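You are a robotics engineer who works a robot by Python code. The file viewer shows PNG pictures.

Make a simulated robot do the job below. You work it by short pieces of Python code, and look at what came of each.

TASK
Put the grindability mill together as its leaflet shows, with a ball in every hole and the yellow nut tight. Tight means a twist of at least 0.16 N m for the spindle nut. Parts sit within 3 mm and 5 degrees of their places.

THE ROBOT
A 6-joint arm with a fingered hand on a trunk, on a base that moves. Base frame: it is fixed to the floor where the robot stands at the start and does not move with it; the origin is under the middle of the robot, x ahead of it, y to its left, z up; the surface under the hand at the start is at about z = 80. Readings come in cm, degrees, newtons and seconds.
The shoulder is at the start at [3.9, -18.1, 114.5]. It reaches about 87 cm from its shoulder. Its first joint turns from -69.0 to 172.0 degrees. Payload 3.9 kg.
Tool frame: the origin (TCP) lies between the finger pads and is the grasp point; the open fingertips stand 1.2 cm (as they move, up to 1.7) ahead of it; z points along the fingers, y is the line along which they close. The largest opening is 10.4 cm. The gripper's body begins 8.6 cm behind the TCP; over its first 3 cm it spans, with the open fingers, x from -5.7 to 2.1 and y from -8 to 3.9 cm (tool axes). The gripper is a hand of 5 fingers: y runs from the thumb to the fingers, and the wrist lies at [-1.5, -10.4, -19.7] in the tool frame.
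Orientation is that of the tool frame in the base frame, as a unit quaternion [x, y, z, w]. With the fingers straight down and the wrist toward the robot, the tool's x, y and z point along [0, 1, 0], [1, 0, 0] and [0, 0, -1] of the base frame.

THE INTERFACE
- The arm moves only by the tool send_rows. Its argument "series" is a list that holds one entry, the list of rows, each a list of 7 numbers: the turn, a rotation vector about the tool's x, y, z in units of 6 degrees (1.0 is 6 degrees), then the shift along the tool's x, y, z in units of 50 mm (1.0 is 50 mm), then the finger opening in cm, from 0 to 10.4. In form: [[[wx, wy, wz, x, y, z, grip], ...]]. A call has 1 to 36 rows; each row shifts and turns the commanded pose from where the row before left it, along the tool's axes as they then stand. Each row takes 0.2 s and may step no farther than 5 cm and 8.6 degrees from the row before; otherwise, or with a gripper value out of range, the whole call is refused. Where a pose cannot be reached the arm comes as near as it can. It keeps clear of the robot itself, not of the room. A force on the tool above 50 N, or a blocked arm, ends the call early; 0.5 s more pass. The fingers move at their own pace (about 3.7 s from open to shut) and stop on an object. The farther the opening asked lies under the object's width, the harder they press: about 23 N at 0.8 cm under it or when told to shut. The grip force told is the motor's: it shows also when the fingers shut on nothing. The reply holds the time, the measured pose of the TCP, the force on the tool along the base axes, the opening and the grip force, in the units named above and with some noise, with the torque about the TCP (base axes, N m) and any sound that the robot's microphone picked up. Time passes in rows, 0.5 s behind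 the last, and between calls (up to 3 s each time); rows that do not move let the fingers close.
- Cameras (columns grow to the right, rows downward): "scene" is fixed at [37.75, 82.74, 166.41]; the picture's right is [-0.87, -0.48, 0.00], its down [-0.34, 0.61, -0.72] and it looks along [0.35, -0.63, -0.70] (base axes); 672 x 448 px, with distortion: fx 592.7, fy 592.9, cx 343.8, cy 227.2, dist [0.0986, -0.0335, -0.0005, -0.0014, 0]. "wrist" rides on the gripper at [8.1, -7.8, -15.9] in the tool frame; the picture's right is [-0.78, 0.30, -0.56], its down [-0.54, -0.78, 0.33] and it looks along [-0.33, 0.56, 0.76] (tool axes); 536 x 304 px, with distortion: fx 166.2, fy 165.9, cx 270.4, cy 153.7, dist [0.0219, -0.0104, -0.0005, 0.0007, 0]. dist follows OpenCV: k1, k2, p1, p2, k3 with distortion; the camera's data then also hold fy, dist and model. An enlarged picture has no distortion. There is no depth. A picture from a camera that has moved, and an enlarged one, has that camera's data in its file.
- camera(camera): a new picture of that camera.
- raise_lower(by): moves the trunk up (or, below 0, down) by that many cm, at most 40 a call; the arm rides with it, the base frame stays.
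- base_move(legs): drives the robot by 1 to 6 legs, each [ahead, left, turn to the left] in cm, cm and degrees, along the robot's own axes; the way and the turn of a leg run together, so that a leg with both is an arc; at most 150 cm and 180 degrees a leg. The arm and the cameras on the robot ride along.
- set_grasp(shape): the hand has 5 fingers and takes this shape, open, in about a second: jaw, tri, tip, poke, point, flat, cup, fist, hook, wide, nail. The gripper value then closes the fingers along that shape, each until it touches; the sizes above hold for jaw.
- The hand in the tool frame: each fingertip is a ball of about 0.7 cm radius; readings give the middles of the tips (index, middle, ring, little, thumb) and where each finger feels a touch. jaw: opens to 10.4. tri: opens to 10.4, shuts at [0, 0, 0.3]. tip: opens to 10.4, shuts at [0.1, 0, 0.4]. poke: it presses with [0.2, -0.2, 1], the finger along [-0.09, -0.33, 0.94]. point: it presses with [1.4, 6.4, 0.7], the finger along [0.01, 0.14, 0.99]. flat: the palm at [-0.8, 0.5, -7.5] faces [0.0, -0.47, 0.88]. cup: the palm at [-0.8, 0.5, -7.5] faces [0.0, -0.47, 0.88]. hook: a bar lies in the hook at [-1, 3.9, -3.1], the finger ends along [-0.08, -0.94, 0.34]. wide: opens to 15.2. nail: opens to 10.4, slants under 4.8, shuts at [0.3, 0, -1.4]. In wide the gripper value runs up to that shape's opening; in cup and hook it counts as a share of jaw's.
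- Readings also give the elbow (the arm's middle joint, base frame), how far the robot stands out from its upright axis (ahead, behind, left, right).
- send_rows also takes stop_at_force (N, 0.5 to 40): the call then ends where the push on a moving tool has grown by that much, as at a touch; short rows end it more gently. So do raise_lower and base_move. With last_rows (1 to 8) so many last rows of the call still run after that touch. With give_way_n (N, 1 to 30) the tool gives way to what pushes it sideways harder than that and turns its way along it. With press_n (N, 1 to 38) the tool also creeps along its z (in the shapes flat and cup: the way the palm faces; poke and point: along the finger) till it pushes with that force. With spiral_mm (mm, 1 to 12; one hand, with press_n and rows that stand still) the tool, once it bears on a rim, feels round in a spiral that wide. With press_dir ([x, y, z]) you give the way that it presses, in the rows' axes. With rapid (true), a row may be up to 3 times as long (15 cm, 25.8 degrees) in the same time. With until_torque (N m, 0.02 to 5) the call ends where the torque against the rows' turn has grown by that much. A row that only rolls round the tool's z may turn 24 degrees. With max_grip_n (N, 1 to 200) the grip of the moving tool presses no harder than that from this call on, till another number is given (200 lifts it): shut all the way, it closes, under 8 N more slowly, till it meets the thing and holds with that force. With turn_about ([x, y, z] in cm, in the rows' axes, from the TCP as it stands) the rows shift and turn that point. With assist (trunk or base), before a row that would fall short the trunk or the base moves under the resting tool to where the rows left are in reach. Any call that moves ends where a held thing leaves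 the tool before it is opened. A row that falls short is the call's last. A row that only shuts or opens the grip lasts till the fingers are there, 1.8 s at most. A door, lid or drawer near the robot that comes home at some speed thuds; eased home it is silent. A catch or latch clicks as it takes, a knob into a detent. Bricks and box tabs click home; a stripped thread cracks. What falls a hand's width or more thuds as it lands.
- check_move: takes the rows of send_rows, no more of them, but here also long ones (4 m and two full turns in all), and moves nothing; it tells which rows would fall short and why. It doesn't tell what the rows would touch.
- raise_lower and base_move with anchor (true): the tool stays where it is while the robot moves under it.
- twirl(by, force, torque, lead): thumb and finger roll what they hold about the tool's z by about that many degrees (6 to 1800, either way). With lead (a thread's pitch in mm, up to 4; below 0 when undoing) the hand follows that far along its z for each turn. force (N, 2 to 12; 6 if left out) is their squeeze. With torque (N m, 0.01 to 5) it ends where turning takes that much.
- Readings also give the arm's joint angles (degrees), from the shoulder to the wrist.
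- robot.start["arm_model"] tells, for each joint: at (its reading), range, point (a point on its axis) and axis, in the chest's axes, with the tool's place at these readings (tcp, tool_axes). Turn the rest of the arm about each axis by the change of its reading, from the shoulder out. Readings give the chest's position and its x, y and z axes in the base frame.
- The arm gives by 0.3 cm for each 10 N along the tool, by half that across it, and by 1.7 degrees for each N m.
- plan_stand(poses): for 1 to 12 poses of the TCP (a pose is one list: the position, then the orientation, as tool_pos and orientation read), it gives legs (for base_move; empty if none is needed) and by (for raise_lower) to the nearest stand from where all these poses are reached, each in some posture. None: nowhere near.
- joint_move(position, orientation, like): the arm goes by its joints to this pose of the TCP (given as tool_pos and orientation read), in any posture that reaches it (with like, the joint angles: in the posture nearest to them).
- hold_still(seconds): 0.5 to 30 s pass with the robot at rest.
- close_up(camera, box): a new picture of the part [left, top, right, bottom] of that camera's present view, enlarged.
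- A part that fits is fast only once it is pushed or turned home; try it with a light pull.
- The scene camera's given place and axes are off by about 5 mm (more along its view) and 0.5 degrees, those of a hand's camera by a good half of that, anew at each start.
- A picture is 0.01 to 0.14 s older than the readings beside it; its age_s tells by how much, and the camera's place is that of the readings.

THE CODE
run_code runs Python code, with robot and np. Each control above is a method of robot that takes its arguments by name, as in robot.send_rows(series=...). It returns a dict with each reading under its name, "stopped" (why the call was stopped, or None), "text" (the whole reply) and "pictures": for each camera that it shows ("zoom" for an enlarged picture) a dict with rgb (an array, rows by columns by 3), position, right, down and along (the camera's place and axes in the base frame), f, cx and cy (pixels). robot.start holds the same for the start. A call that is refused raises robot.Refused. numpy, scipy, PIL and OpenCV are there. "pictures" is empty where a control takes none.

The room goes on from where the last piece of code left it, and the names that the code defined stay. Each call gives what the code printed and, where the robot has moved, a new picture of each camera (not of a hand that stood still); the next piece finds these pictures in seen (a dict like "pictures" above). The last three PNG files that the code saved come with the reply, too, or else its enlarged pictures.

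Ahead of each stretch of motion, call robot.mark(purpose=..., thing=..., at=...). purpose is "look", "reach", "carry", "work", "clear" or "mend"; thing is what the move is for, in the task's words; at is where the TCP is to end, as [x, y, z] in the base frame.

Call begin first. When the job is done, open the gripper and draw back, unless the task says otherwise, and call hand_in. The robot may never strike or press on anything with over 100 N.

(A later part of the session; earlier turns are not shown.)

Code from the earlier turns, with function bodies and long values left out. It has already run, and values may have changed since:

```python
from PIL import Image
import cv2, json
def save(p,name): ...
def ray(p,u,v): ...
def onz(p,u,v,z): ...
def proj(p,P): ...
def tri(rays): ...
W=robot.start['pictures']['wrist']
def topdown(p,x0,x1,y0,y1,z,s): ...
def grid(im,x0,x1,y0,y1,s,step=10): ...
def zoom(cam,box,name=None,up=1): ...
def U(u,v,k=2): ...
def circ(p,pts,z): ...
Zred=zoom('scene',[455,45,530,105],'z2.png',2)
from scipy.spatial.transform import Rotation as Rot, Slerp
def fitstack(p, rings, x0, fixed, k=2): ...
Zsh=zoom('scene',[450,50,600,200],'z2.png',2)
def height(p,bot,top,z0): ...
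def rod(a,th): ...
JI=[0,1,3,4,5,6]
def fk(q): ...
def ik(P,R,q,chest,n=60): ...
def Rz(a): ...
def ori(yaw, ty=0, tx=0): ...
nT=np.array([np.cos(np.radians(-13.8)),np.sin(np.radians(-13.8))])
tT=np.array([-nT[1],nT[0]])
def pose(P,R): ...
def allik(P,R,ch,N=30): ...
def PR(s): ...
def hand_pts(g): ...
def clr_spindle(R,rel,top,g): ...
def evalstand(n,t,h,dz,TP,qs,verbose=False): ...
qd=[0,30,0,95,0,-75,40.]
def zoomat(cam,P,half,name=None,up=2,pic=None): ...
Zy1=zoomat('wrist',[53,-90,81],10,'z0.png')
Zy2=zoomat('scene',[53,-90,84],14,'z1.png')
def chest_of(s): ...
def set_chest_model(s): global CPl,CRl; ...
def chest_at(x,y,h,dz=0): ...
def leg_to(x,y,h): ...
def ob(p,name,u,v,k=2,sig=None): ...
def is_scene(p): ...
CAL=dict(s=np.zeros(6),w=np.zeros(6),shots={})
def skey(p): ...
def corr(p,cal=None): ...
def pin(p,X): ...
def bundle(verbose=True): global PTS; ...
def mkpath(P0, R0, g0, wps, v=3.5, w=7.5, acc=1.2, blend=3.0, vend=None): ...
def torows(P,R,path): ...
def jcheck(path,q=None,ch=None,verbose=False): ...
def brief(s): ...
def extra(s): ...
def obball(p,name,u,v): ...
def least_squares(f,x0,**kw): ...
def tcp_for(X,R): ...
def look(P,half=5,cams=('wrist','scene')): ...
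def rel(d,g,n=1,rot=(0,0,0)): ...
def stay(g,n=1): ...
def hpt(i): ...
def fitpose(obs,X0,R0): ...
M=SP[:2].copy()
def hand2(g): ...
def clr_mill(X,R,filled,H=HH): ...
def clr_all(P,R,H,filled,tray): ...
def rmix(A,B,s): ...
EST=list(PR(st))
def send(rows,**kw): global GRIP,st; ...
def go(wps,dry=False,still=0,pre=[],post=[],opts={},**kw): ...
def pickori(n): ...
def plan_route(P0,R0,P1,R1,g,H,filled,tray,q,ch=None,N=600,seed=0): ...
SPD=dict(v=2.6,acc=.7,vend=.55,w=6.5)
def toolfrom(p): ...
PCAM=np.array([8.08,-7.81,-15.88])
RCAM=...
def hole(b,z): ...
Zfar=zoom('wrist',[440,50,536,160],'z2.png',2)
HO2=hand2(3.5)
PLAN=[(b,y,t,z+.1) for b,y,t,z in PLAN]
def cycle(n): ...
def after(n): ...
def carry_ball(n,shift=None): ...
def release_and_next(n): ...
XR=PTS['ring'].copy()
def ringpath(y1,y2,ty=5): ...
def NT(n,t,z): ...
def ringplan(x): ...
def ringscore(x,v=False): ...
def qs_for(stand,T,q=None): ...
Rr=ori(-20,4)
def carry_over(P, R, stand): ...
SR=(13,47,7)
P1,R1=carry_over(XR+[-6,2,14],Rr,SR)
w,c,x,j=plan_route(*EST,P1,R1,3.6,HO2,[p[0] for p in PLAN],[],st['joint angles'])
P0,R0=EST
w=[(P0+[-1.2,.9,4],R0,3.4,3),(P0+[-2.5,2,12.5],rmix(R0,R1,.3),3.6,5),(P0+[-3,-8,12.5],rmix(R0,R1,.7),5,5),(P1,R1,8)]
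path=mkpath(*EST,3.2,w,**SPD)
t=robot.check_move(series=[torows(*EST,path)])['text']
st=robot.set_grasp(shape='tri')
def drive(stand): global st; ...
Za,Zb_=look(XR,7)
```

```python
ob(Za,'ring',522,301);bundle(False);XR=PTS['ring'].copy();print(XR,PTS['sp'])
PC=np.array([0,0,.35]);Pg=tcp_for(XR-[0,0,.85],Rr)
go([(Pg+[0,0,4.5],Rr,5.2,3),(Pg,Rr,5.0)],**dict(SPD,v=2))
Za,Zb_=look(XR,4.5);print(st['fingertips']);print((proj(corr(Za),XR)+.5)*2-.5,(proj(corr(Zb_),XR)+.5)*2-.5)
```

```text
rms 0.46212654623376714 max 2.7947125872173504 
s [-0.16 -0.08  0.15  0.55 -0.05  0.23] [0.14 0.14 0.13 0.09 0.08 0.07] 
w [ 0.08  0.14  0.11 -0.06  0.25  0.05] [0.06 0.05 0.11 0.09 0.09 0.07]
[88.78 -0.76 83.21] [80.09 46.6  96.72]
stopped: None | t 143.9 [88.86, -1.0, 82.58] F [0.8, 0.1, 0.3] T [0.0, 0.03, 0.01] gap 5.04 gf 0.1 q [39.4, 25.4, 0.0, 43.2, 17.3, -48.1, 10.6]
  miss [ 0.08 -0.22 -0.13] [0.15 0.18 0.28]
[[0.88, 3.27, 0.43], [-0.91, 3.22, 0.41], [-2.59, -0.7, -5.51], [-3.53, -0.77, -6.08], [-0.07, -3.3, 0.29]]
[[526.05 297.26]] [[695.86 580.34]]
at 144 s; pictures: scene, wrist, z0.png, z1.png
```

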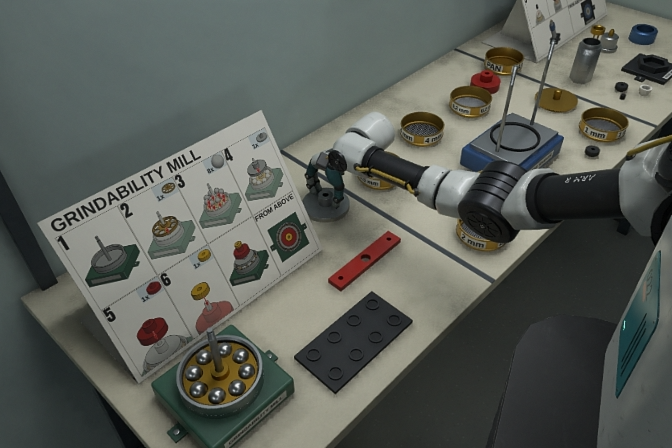

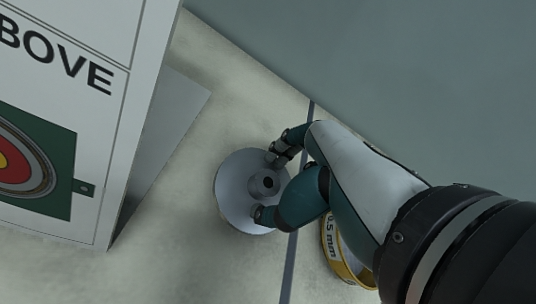

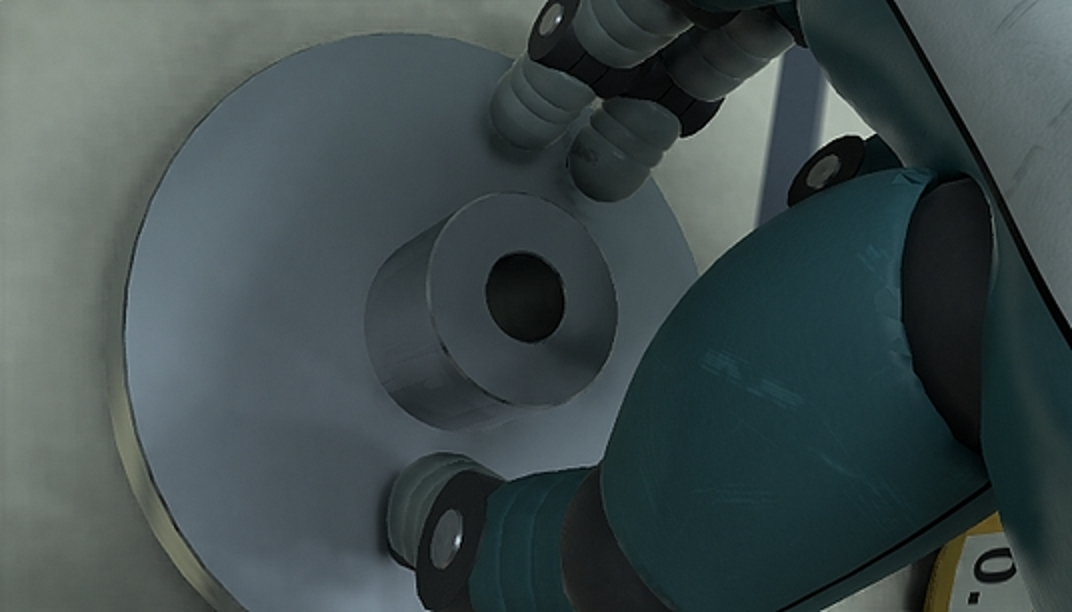

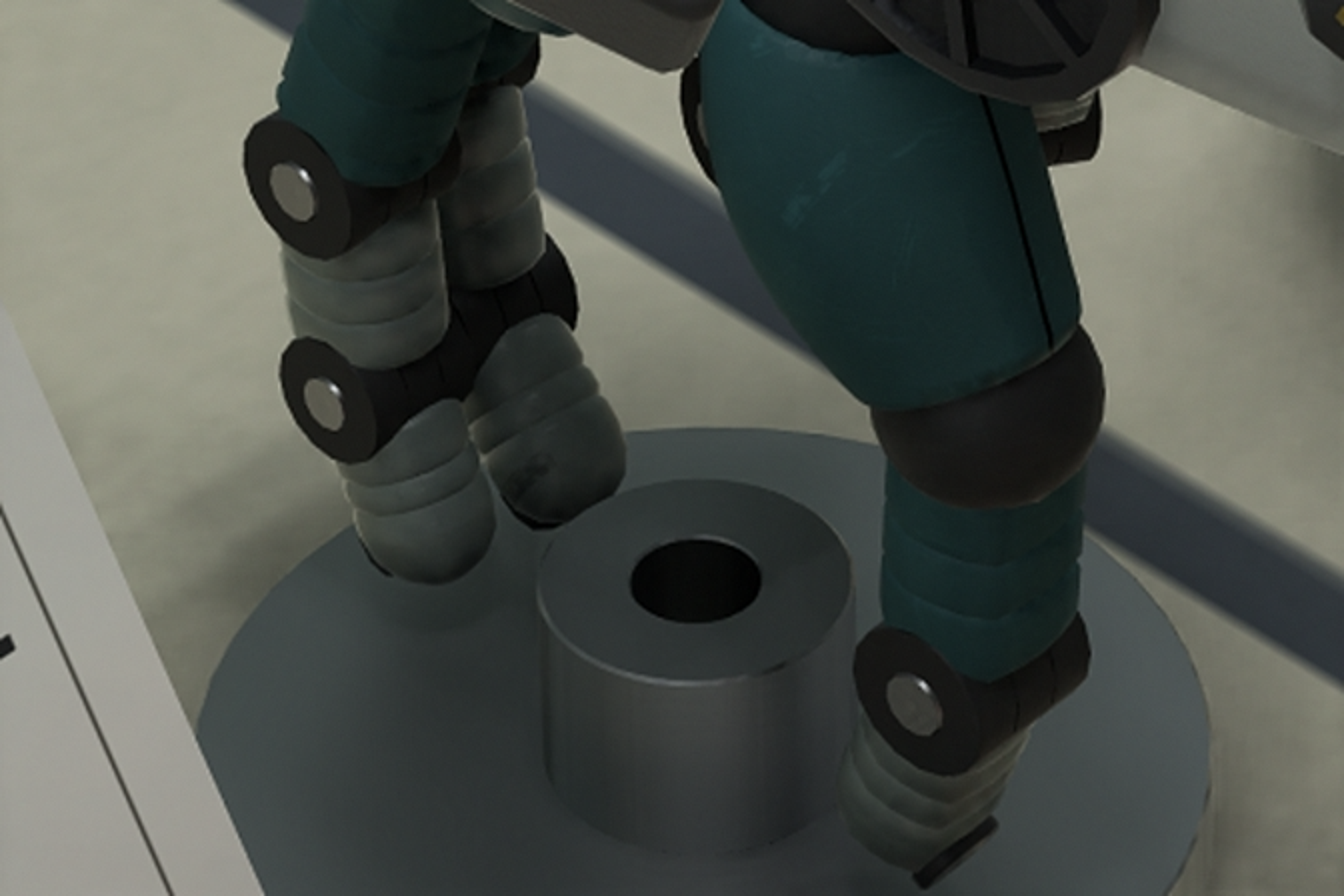

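```python
send(rel([-.05,.15,.1],4.2)+stay(1.9,3),max_grip_n=24);print(st['fingertips'])
assert st['grasp_force']>12 and 2.2<st['finger_gap']<3.3
Pgr,Rgr=EST[0].copy(),EST[1].copy()
SM=(4.5,77,8)
P1,R1=carry_over(np.r_[M-6*tT-2*nT,101.3],Rr,SM);print(P1)
robot.mark(purpose='carry',thing='grey grinding ring',at=[M[0],M[1],90.2])
go([(Pgr+[0,0,4],Rgr,1.9,3),(P1,R1,1.9)],v=2,acc=.4,still=2);print(st['fingertips'])
Za,Zb_=look(EST[0]-[0,0,1],6)
```

```text
stopped: None | t 145.6 [88.76, -0.78, 82.58] F [-0.3, 0.0, 0.5] T [-0.05, 0.0, -0.03] gap 2.77 gf 23.7 q [38.6, 25.4, 0.0, 44.6, 17.1, -48.7, 11.3]
  > mean force: [-1.68, 0.44, 0.01]
  > touch: [[0.71, 1.67, 0.21], [-0.59, 1.56, 0.59], -, -, [0.01, -1.44, 0.18]]
[[0.92, 1.97, 0.31], [-0.91, 1.89, 0.23], [-2.56, -0.71, -6.3], [-3.64, -0.64, -6.96], [-0.02, -1.86, 0.22]]
[ 77.43   9.04 101.3 ]
stopped: None | t 149.9 [77.38, 8.82, 101.41] F [-0.1, -0.4, -7.8] T [-0.02, -0.01, -0.01] gap 2.16 gf 9.8 q [18.3, 32.5, 0.0, 112.7, 17.6, -94.7, 36.0]
  > mean force: [0.06, 0.1, -8.07]
  > touch: [[0.58, 1.47, 0.39], [-0.65, 1.27, 0.28], -, -, [0.02, -1.49, 0.42]]
  miss [-0.05 -0.22  0.11] [-0.03  0.08  0.23]
[[0.88, 1.97, 0.36], [-0.89, 1.76, 0.3], [-2.47, -0.52, -6.48], [-3.69, -0.55, -7.0], [0.02, -2.12, 0.37]]
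at 150 s; pictures: scene, wrist, z0.png, z1.png
```

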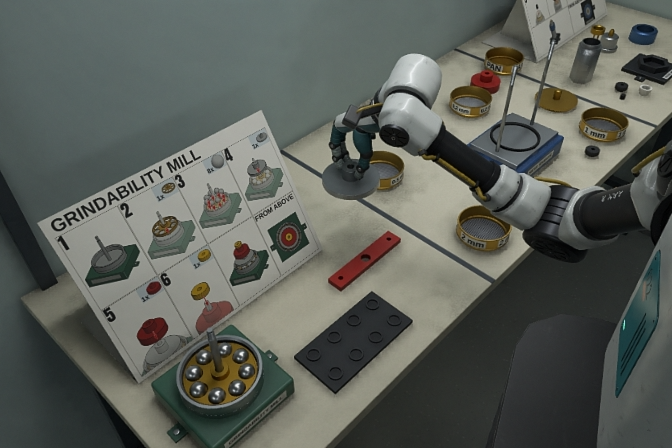

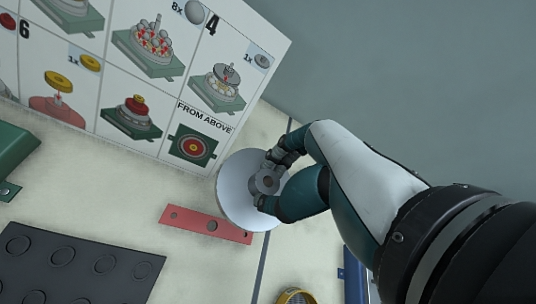

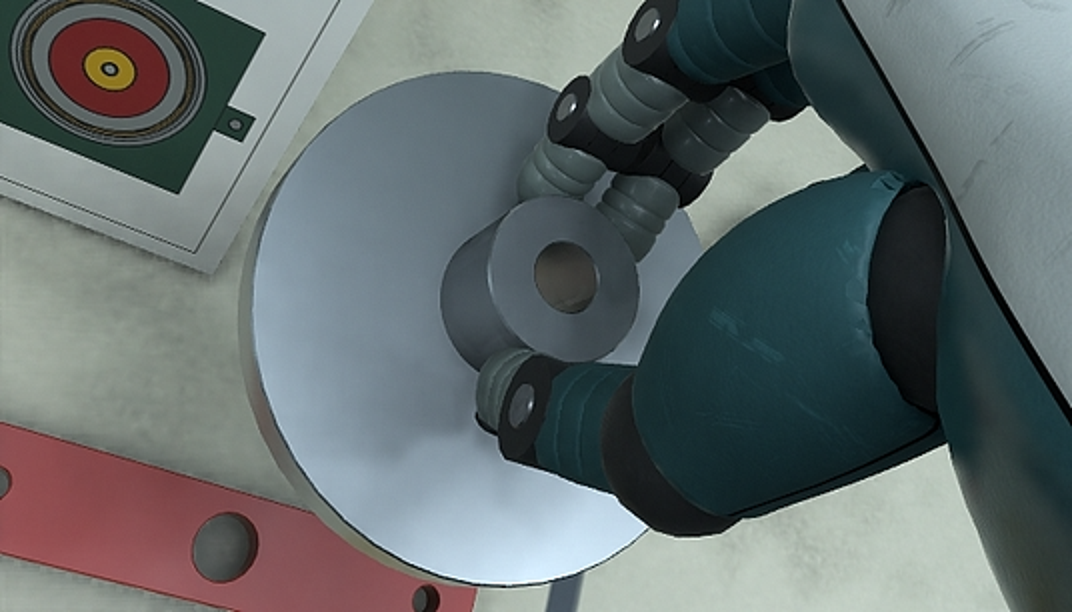

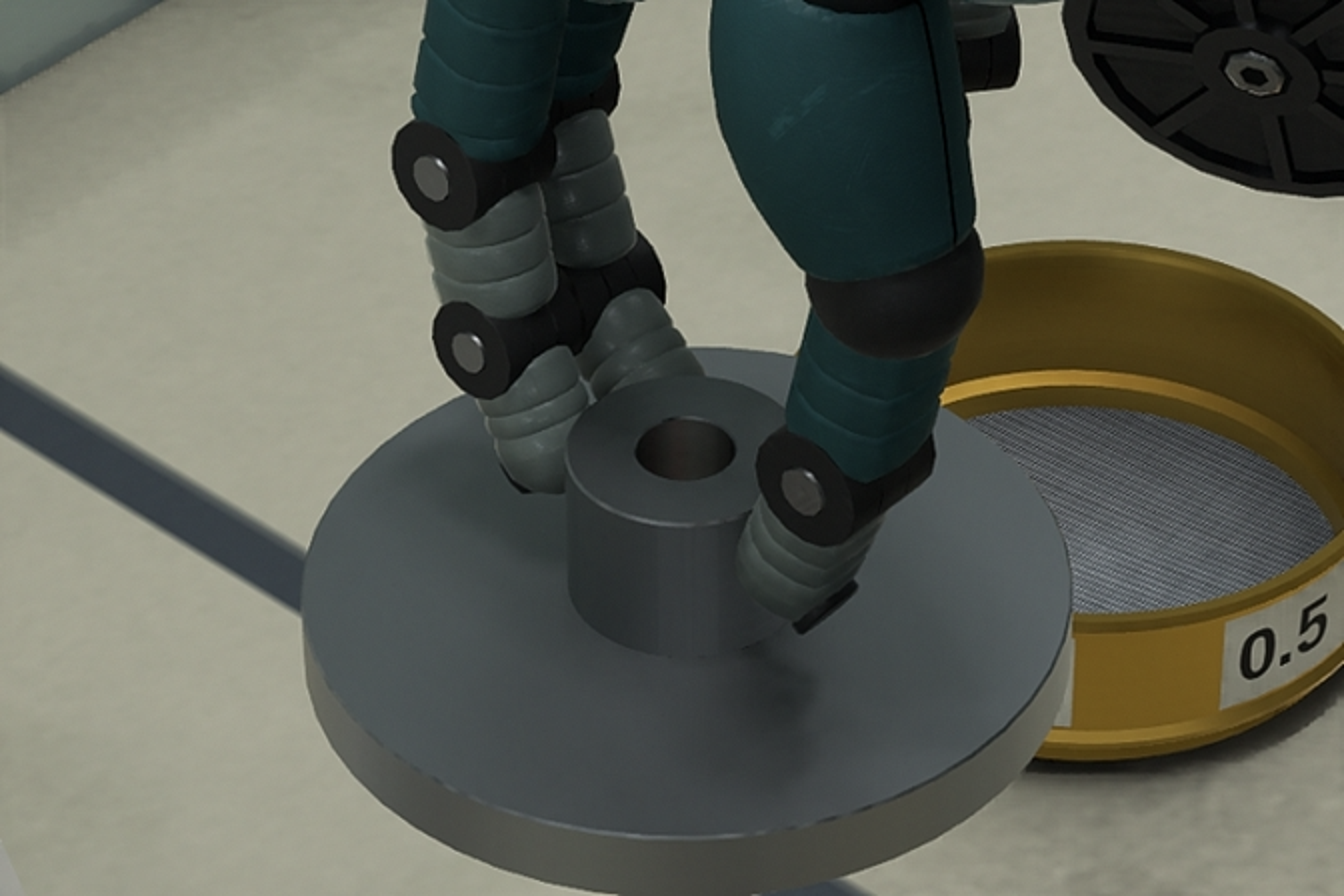

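```python
send(stay(0),max_grip_n=22);print(st['fingertips'])
assert st['grasp_force']>14 and st['wrist_force'][2]<-6
drive(SM);print(st['fingertips'])
P,R=PR(st)
Za=zoomat('wrist',P+[1,3,-2],7,'z0.png');Zb_=zoomat('scene',P+[0,2,-2],7,'z1.png')
```

```text
stopped: None | t 150.6 [77.38, 8.82, 101.4] F [0.2, -0.2, -8.7] T [-0.01, 0.03, 0.02] gap 2.04 gf 22.2 q [18.3, 32.5, 0.0, 112.7, 17.6, -94.7, 36.0]
  > mean force: [-0.09, 0.61, -8.21]
  > touch: [[0.66, 1.54, 0.36], [-0.59, 1.41, 0.54], -, -, [-0.05, -1.47, 0.25]]
[[0.88, 1.97, 0.36], [-0.91, 1.7, 0.27], [-2.53, -0.39, -6.51], [-3.69, -0.55, -7.0], [0.04, -2.0, 0.31]]
stopped: None | t 153.2 [76.7, 41.06, 101.45] F [0.7, -0.4, -7.4] T [0.0, -0.01, 0.01] gap 2.05 gf 22.0 q [18.3, 32.4, 0.0, 112.8, 17.6, -94.7, 36.0]
  > touch: [[0.68, 1.48, 0.49], [-0.71, 1.42, 0.5], -, -, [-0.01, -1.49, 0.29]]
[22.64, 73.88, 7.8]
[[0.88, 1.97, 0.36], [-1.01, 1.68, 0.37], [-2.53, -0.39, -6.51], [-3.69, -0.55, -7.0], [0.04, -2.0, 0.31]]
at 153 s; pictures: scene, wrist, z0.png, z1.png
```

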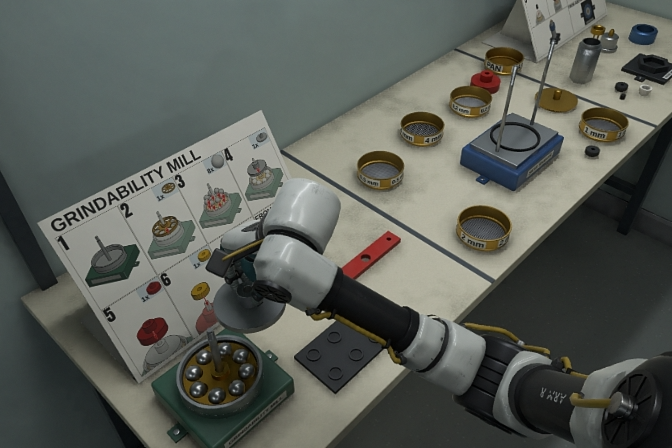

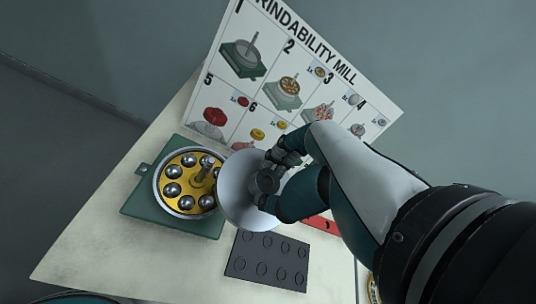

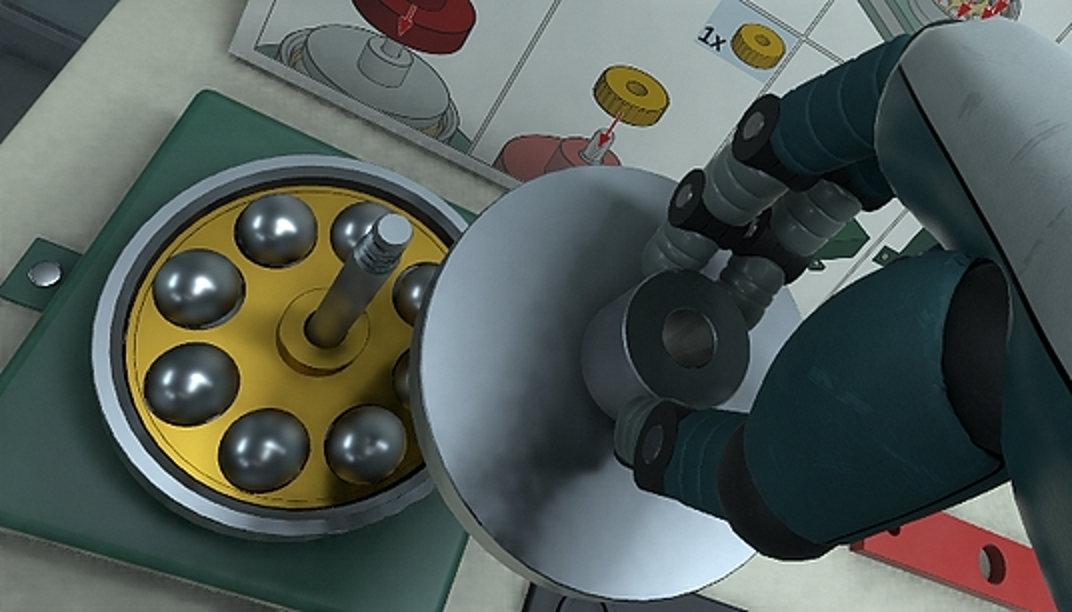

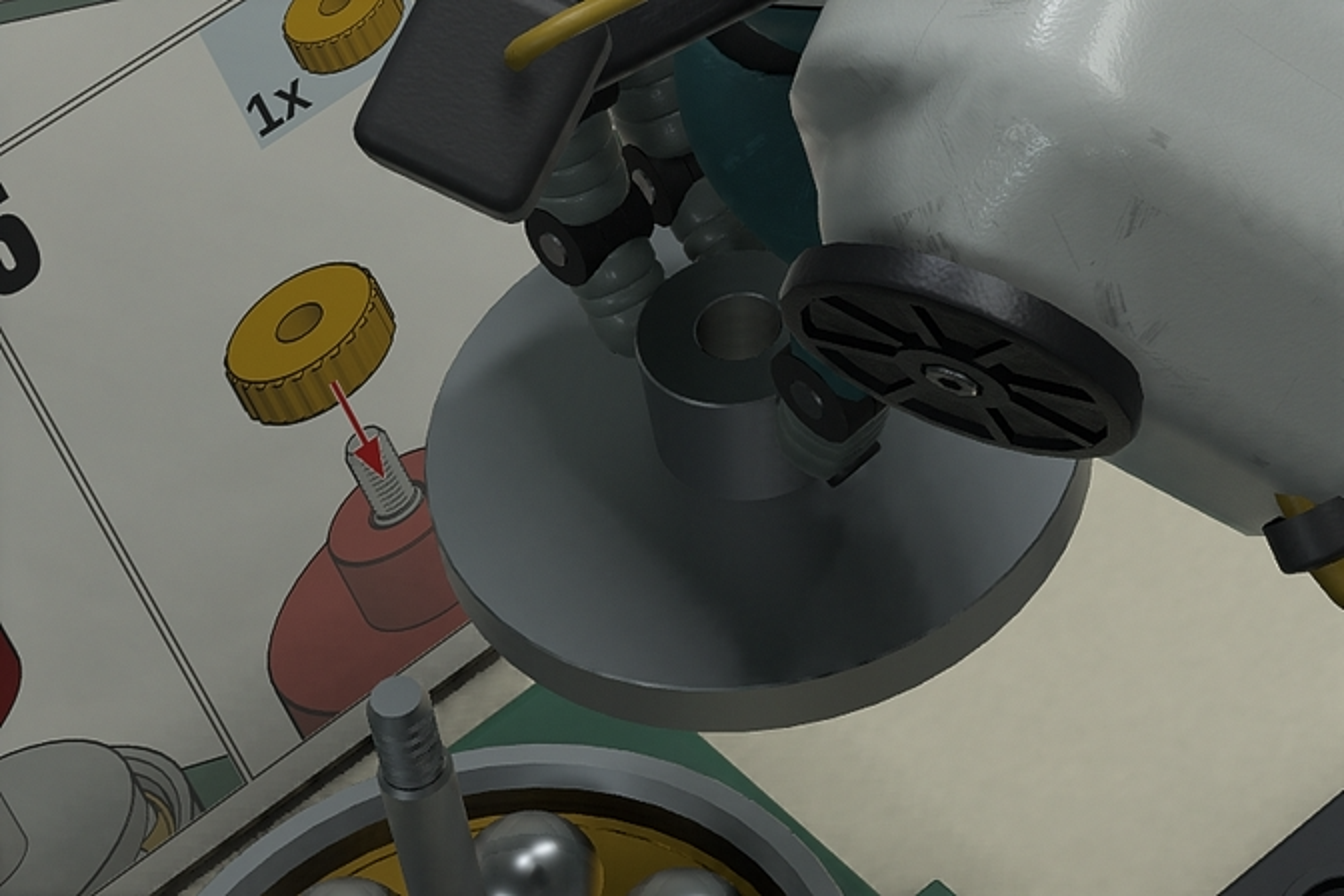

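```python
ob(Za,'sp',395,230);ob(Za,'boltL',45,272);bundle(False);SP=PTS['sp'].copy();print(SP,CAL['shots'][skey(Za)])
def fitround(obs,X0,free=()):
    # obs: (pic, radius, depth below top, pts)
    def res(v):
        Rk=Rot.from_rotvec(np.radians([v[3],v[4],0])).as_matrix();n=Rk[:,2];out=[]
        for p,r,dz,pts in obs:
            pc=corr(p);c=v[:3]-n*dz*v[5]
            for q in pts:
                o,d=ray(pc,*U(*q));X=o+d*((c-o)@n)/(d@n)
                if r==0: out+=list(2*(X-c)[:2])
                else: out.append(np.linalg.norm(X-c)-r*v[5])
        return out+[(v[5]-1)*3]
    s=least_squares(res,np.r_[X0,0,0,1]);v=s.x;return v[:3],Rot.from_rotvec(np.radians([v[3],v[4],0])).as_matrix(),v[3:],np.abs(s.fun).max()
ow=[(Za,0,0,[(690,338)]),(Za,1.59,0,[(623,330),(749,345),(680,270)]),(Za,5.18,2.29,[(421,370),(590,166),(620,599),(470,225),(480,523),(735,568)]),(Za,1.59,2.29,[(581,355)])]
os_=[(Zb_,0,0,[(739,326)]),(Zb_,1.59,0,[(636,340),(725,404)]),(Zb_,5.18,2.29,[(426,460),(720,689),(500,297),(1065,492),(530,640),(950,623)]),(Zb_,5.18,3.4,[(730,731)]),(Zb_,1.59,2.29,[(745,500)])]
for o in (ow,os_,ow+os_):
    X,Rk,rv,e=fitround(o,P);print(X,rv,e,R.T@(X-P),X-3.4*Rk[:,2])
```

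```text
rms 0.47927967269467875 max 2.76127587681931 
s [-0.13 -0.08  0.15  0.55 -0.06  0.22] [0.14 0.14 0.13 0.09 0.08 0.07] 
w [ 0.09  0.13  0.12 -0.06  0.25  0.03] [0.06 0.05 0.1  0.09 0.09 0.07]
[80.05 46.62 96.74] [ 0.05 -0.07  0.01  0.05  0.02 -0.01]
[ 76.85  40.95 101.62] [0.59 0.88 1.  ] 0.031309291138756246 [-0.04  0.18 -0.18] [76.8  40.98 98.22]
[ 76.68  41.11 101.88] [-0.46  0.61  1.  ] 0.055014415347877765 [ 0.07 -0.04 -0.43] [76.64 41.08 98.48]
[ 76.86  40.92 101.57] [0.1 0.6 1. ] 0.060251475806250454 [-0.07  0.2  -0.13] [76.83 40.93 98.17]
at 153 s; pictures: none, as the robot has not moved
```

```python
P0,R0=EST;R1=Rot.from_rotvec(np.radians([0,-.6,0])).as_matrix()@R0
P1=P0+[3.28,5.57,-98.39+96.73+.5]
go([(P1+[0,0,1],R1,0,1),(P1,R1,0)],v=2,acc=.5)
send(rel([0,0,-1.2],0,5)+rel([0,0,-2.7],0,8),stop_at_force=4)
Za,Zb_=look(PR(st)[0],4)
```

```text
stopped: None | t 155.2 [79.97, 46.51, 100.38] F [0.0, 0.1, -8.2] T [-0.03, 0.02, -0.03] gap 2.0 gf 22.0 q [25.7, 16.0, 0.0, 105.2, 2.1, -94.9, 27.8]
  > touch: [[0.65, 1.48, 0.42], [-0.6, 1.41, 0.51], -, -, [-0.07, -1.54, 0.3]]
  miss [-0.01 -0.12  0.09] [-0.08  0.13 -0.18]
stopped: None | t 158.1 [79.93, 46.5, 96.4] F [-3.6, 1.4, -7.1] T [0.0, 0.02, 0.03] gap 1.92 gf 22.0 q [22.1, 15.2, 0.0, 102.3, 1.2, -88.6, 28.3]
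  > touch: [[0.8, 1.38, 0.39], [-0.59, 1.28, 0.63], -, -, [0.08, -1.6, 0.41]]
at 158 s; pictures: scene, wrist, z0.png, z1.png
```

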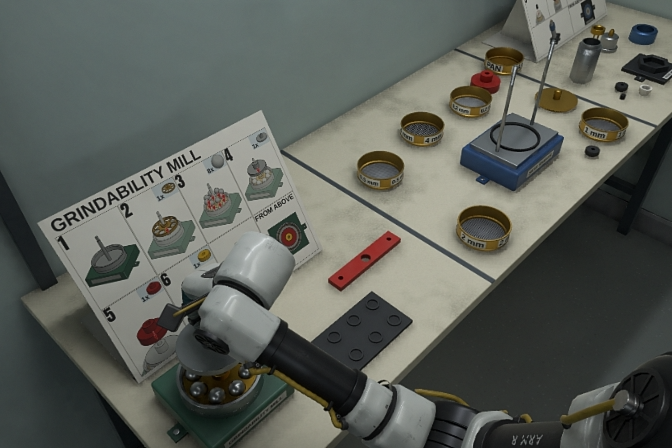

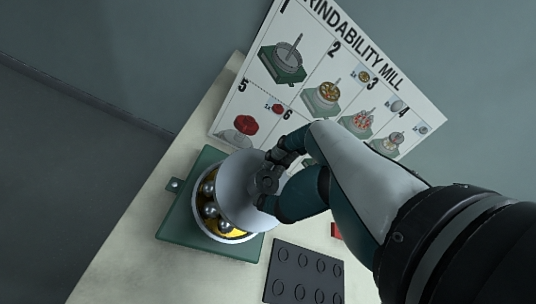

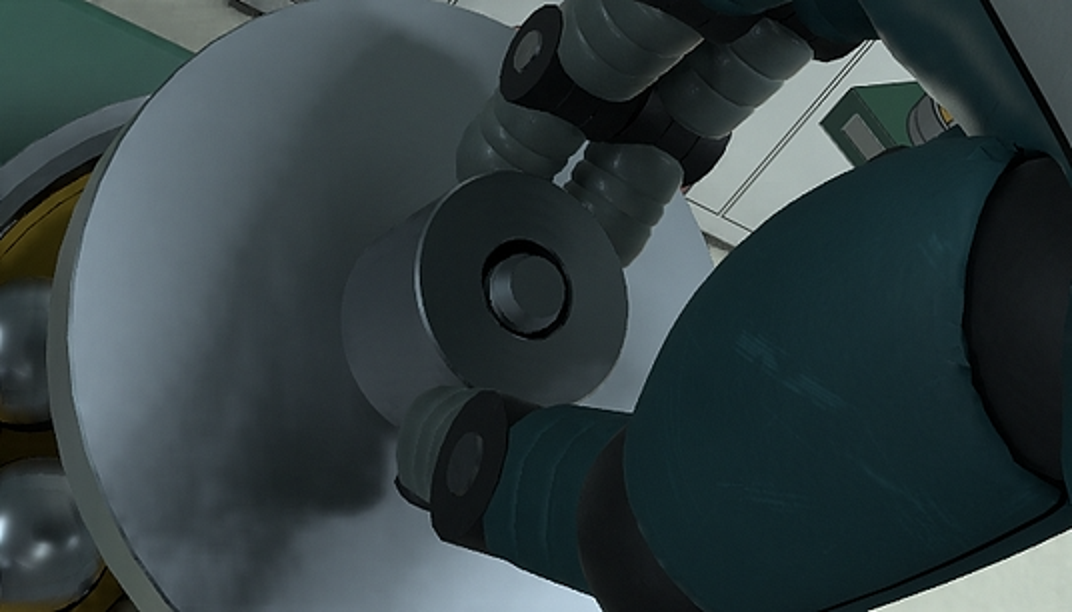

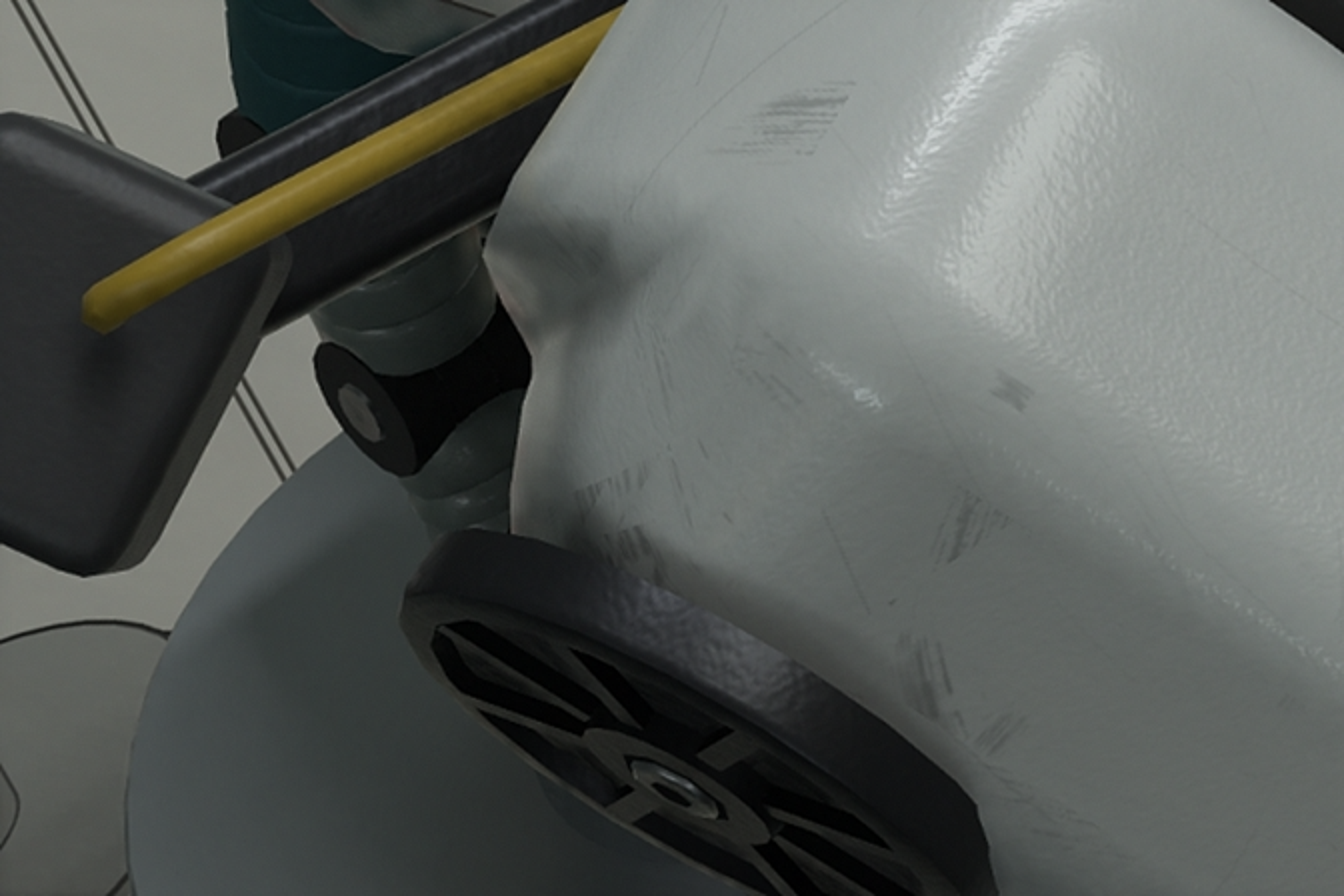

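```python
send(rel([-.11,.04,-.4],0,1)+rel([0,0,-5.0],0,10)+rel([0,0,-1.2],0,9),stop_at_force=7)
Za,Zb_=look(np.r_[M,90],7)
```

```text
stopped: stopped in row 18: the force on the tool changed by as much as was asked; the commanded pose now lies on the row's line, as far along as the tool got | t 162.2 [79.91, 46.55, 90.64] F [0.2, 2.6, -5.0] T [-0.05, -0.01, -0.01] gap 2.02 gf 22.3 q [17.7, 13.9, 0.0, 96.9, -0.4, -79.0, 29.1]
  > touch: [[0.66, 1.51, 0.38], [-0.48, 1.35, 0.67], -, -, [-0.05, -1.63, 0.27]]
at 162 s; pictures: scene, wrist, z0.png, z1.png
```

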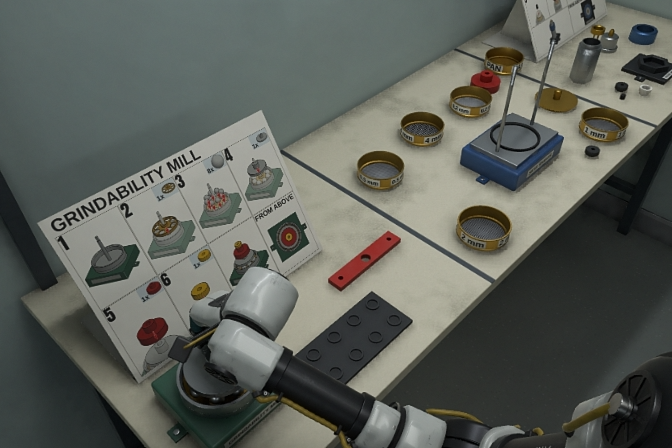

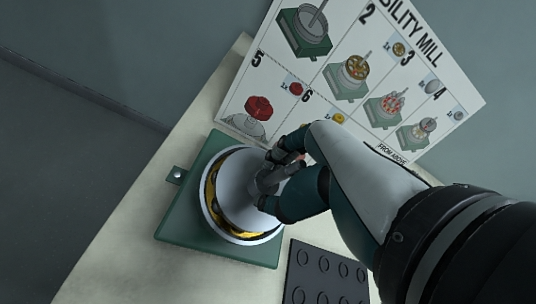

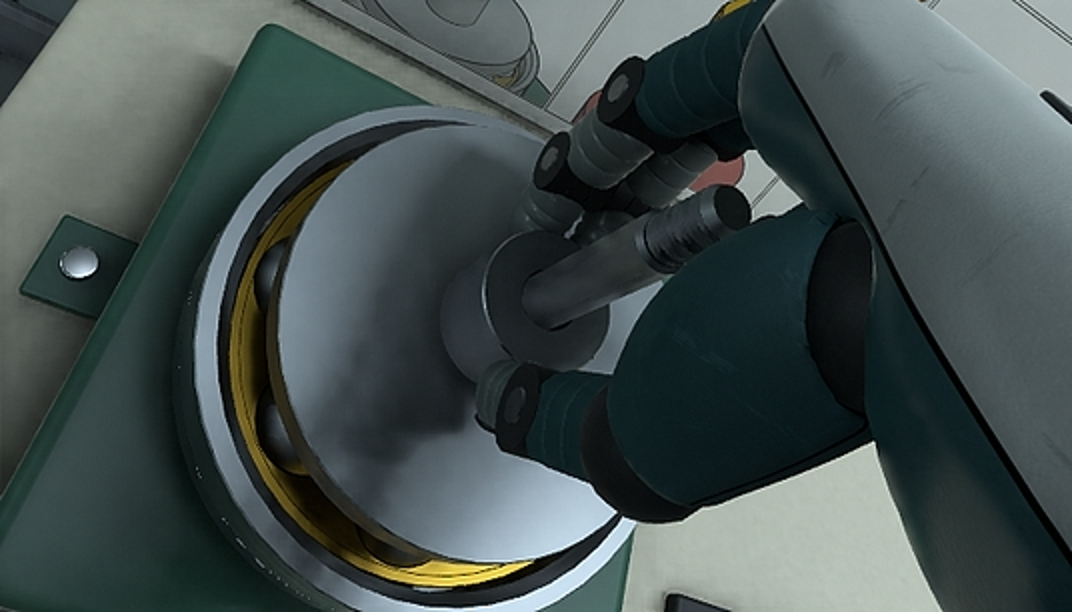

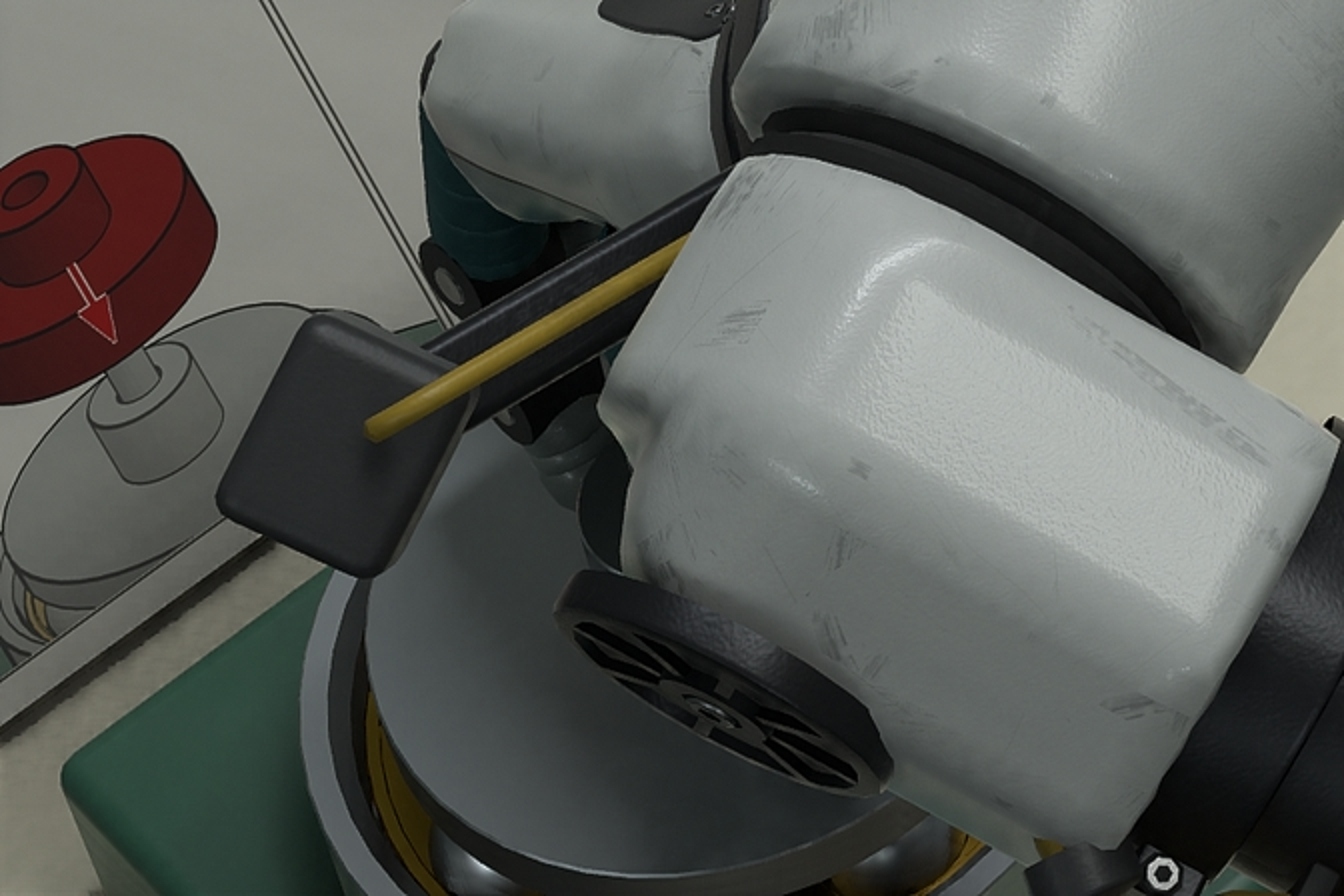

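```python
XD=PTS['red'].copy();print(XD,XD[:2]@nT,XD[:2]@tT)
redr=[('rh','zt',[(496,417),(686,424),(591,374),(591,467)]),('rb','zt',[(554,418),(628,420),(591,401),(591,437)]),('rh','zp',[(578,562),(510,545),(640,548)]),('R','zp',[(353,505),(794,535),(580,630),(430,425)]),('R','z0',[(670,724),(740,695)])]
print(fitstack(corr(Zred),redr,dict(x=73,y=-60,rh=1.4,rb=.7,zt=84,zp=82,R=4),dict(z0=79.83)))
ROD=[PTS['rod'],np.r_[onz(corr(Zsh),*U(715,444),85.9)[:2],107]];print([(r[:2]@nT,r[:2]@tT) for r in ROD])
set_chest_model(st);SD=(14.5,-21,9)
Rt_=ori(-35,10,-10);Pt_=NT(72,-44,112)
print(qs_for(SD,[(XD,ori(-25,4)),(XD+[-2,1,8],ori(-25,4)),(Pt_,Rt_)]))
P1,R1=carry_over(Pt_,Rt_,SD);print(P1)
def simview(P,R):
    Rc=R@RCAM;p=dict(W);p.update(position=P+R@PCAM,right=Rc[:,0],down=Rc[:,1],along=Rc[:,2]);im=seen['wrist']['rgb'].copy()
    for n in range(48,108,6):
        for t in range(-110,-30,6):
            X=NT(n,t,80)
            if (X-p['position'])@p['along']/np.linalg.norm(X-p['position'])<.45: continue
            u=proj(p,X)[0];cv2.circle(im,(int(u[0]),int(u[1])),2,(255,0,0) if t<-56 else (0,255,0),-1)
    return im
Image.fromarray(np.vstack([np.hstack([simview(Pt_,ori(y,10,-10)) for y in (-35,-55)]),np.hstack([simview(Pt_,ori(y,10,-10)) for y in (-75,-90)])])).save('z0.png')
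```

```text
[ 75.16 -65.22  83.89] 88.55184474295716 -45.40803548231414
({'x': 2.4, 'y': 4854.13, 'rh': 4917.18, 'rb': 4917.22, 'zt': 85.39, 'zp': 82.77, 'R': 4917.91}, 1.317)
[(np.float64(65.94246560973711), np.float64(-13.85393093367676)), (np.float64(65.71594177065566), np.float64(-28.7204758945378))]
[[37, 25, 48, 10, -51, 23, 0.0], [31, 29, 72, 13, -69, 27, 0.0], [2, 72, 131, 31, -88, 84, 0.2]]
[ 72.24  36.77 112.  ]
at 162 s; pictures: z0.png
```

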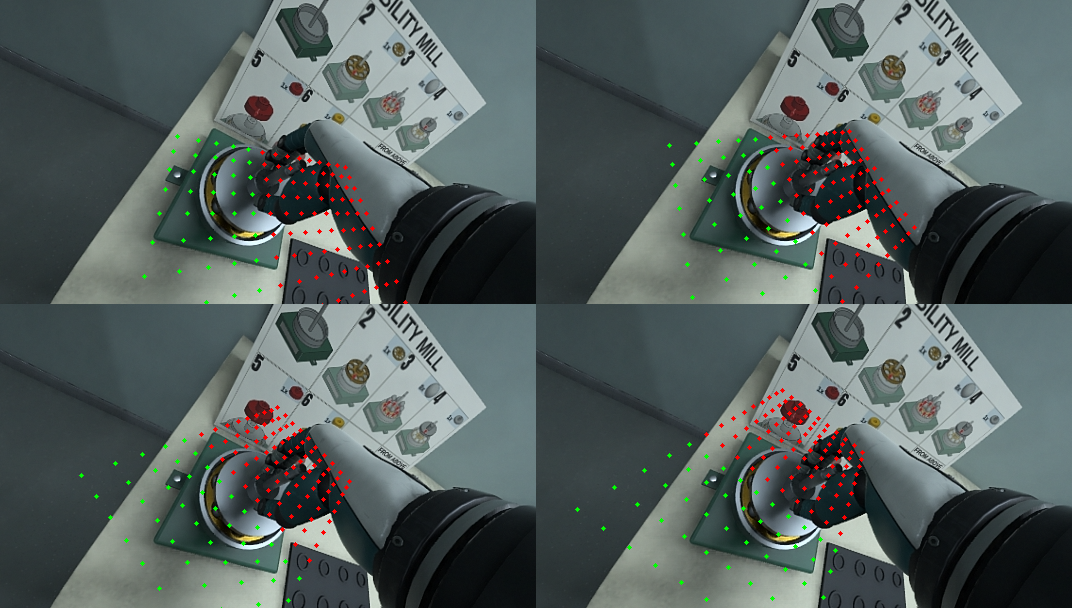

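```python
X,e=tri([ray(corr(Zy2),*U(726,264)),ray(corr(Zy1),*U(808,325)),ray(corr(Zfar),*U(592,228))]);print(X,e)
print([onz(corr(Zy1),*U(*q),80.2) for q in ((503,342),(550,375),(584,350))],(proj(corr(Zy1),[X[0],X[1],80.2])+.5)*2)
print(fitstack(corr(Zred),redr,dict(x=75.1,y=-65.2,rh=1.6,rb=.7,zt=84,zp=82,R=4),dict(z0=79.83)))
a=(15,100,-135,-45)
Zs=zoom('scene',[440,0,672,150])
Image.fromarray(grid(topdown(corr(Zs),*a,79.85,11),*a,11)).save('z0.png')
zoom('scene',[330,150,672,400],'z1.png',2);zoom('scene',[0,180,200,448],'z2.png',2);
```

```text
[ 53.52 -91.86  89.85] [np.float64(0.06049826762272313), np.float64(0.05161396172165922), np.float64(0.10770514950797247)]
[array([ 51.76, -89.95,  80.2 ]), array([ 51.44, -92.29,  80.2 ]), array([ 52.57, -93.92,  80.2 ])] [[545.05 298.6 ]]
({'x': 75.14, 'y': -65.13, 'rh': 1.67, 'rb': 0.67, 'zt': 83.93, 'zp': 81.96, 'R': 4.0}, 0.044)
at 162 s; pictures: z0.png, z1.png, z2.png
```

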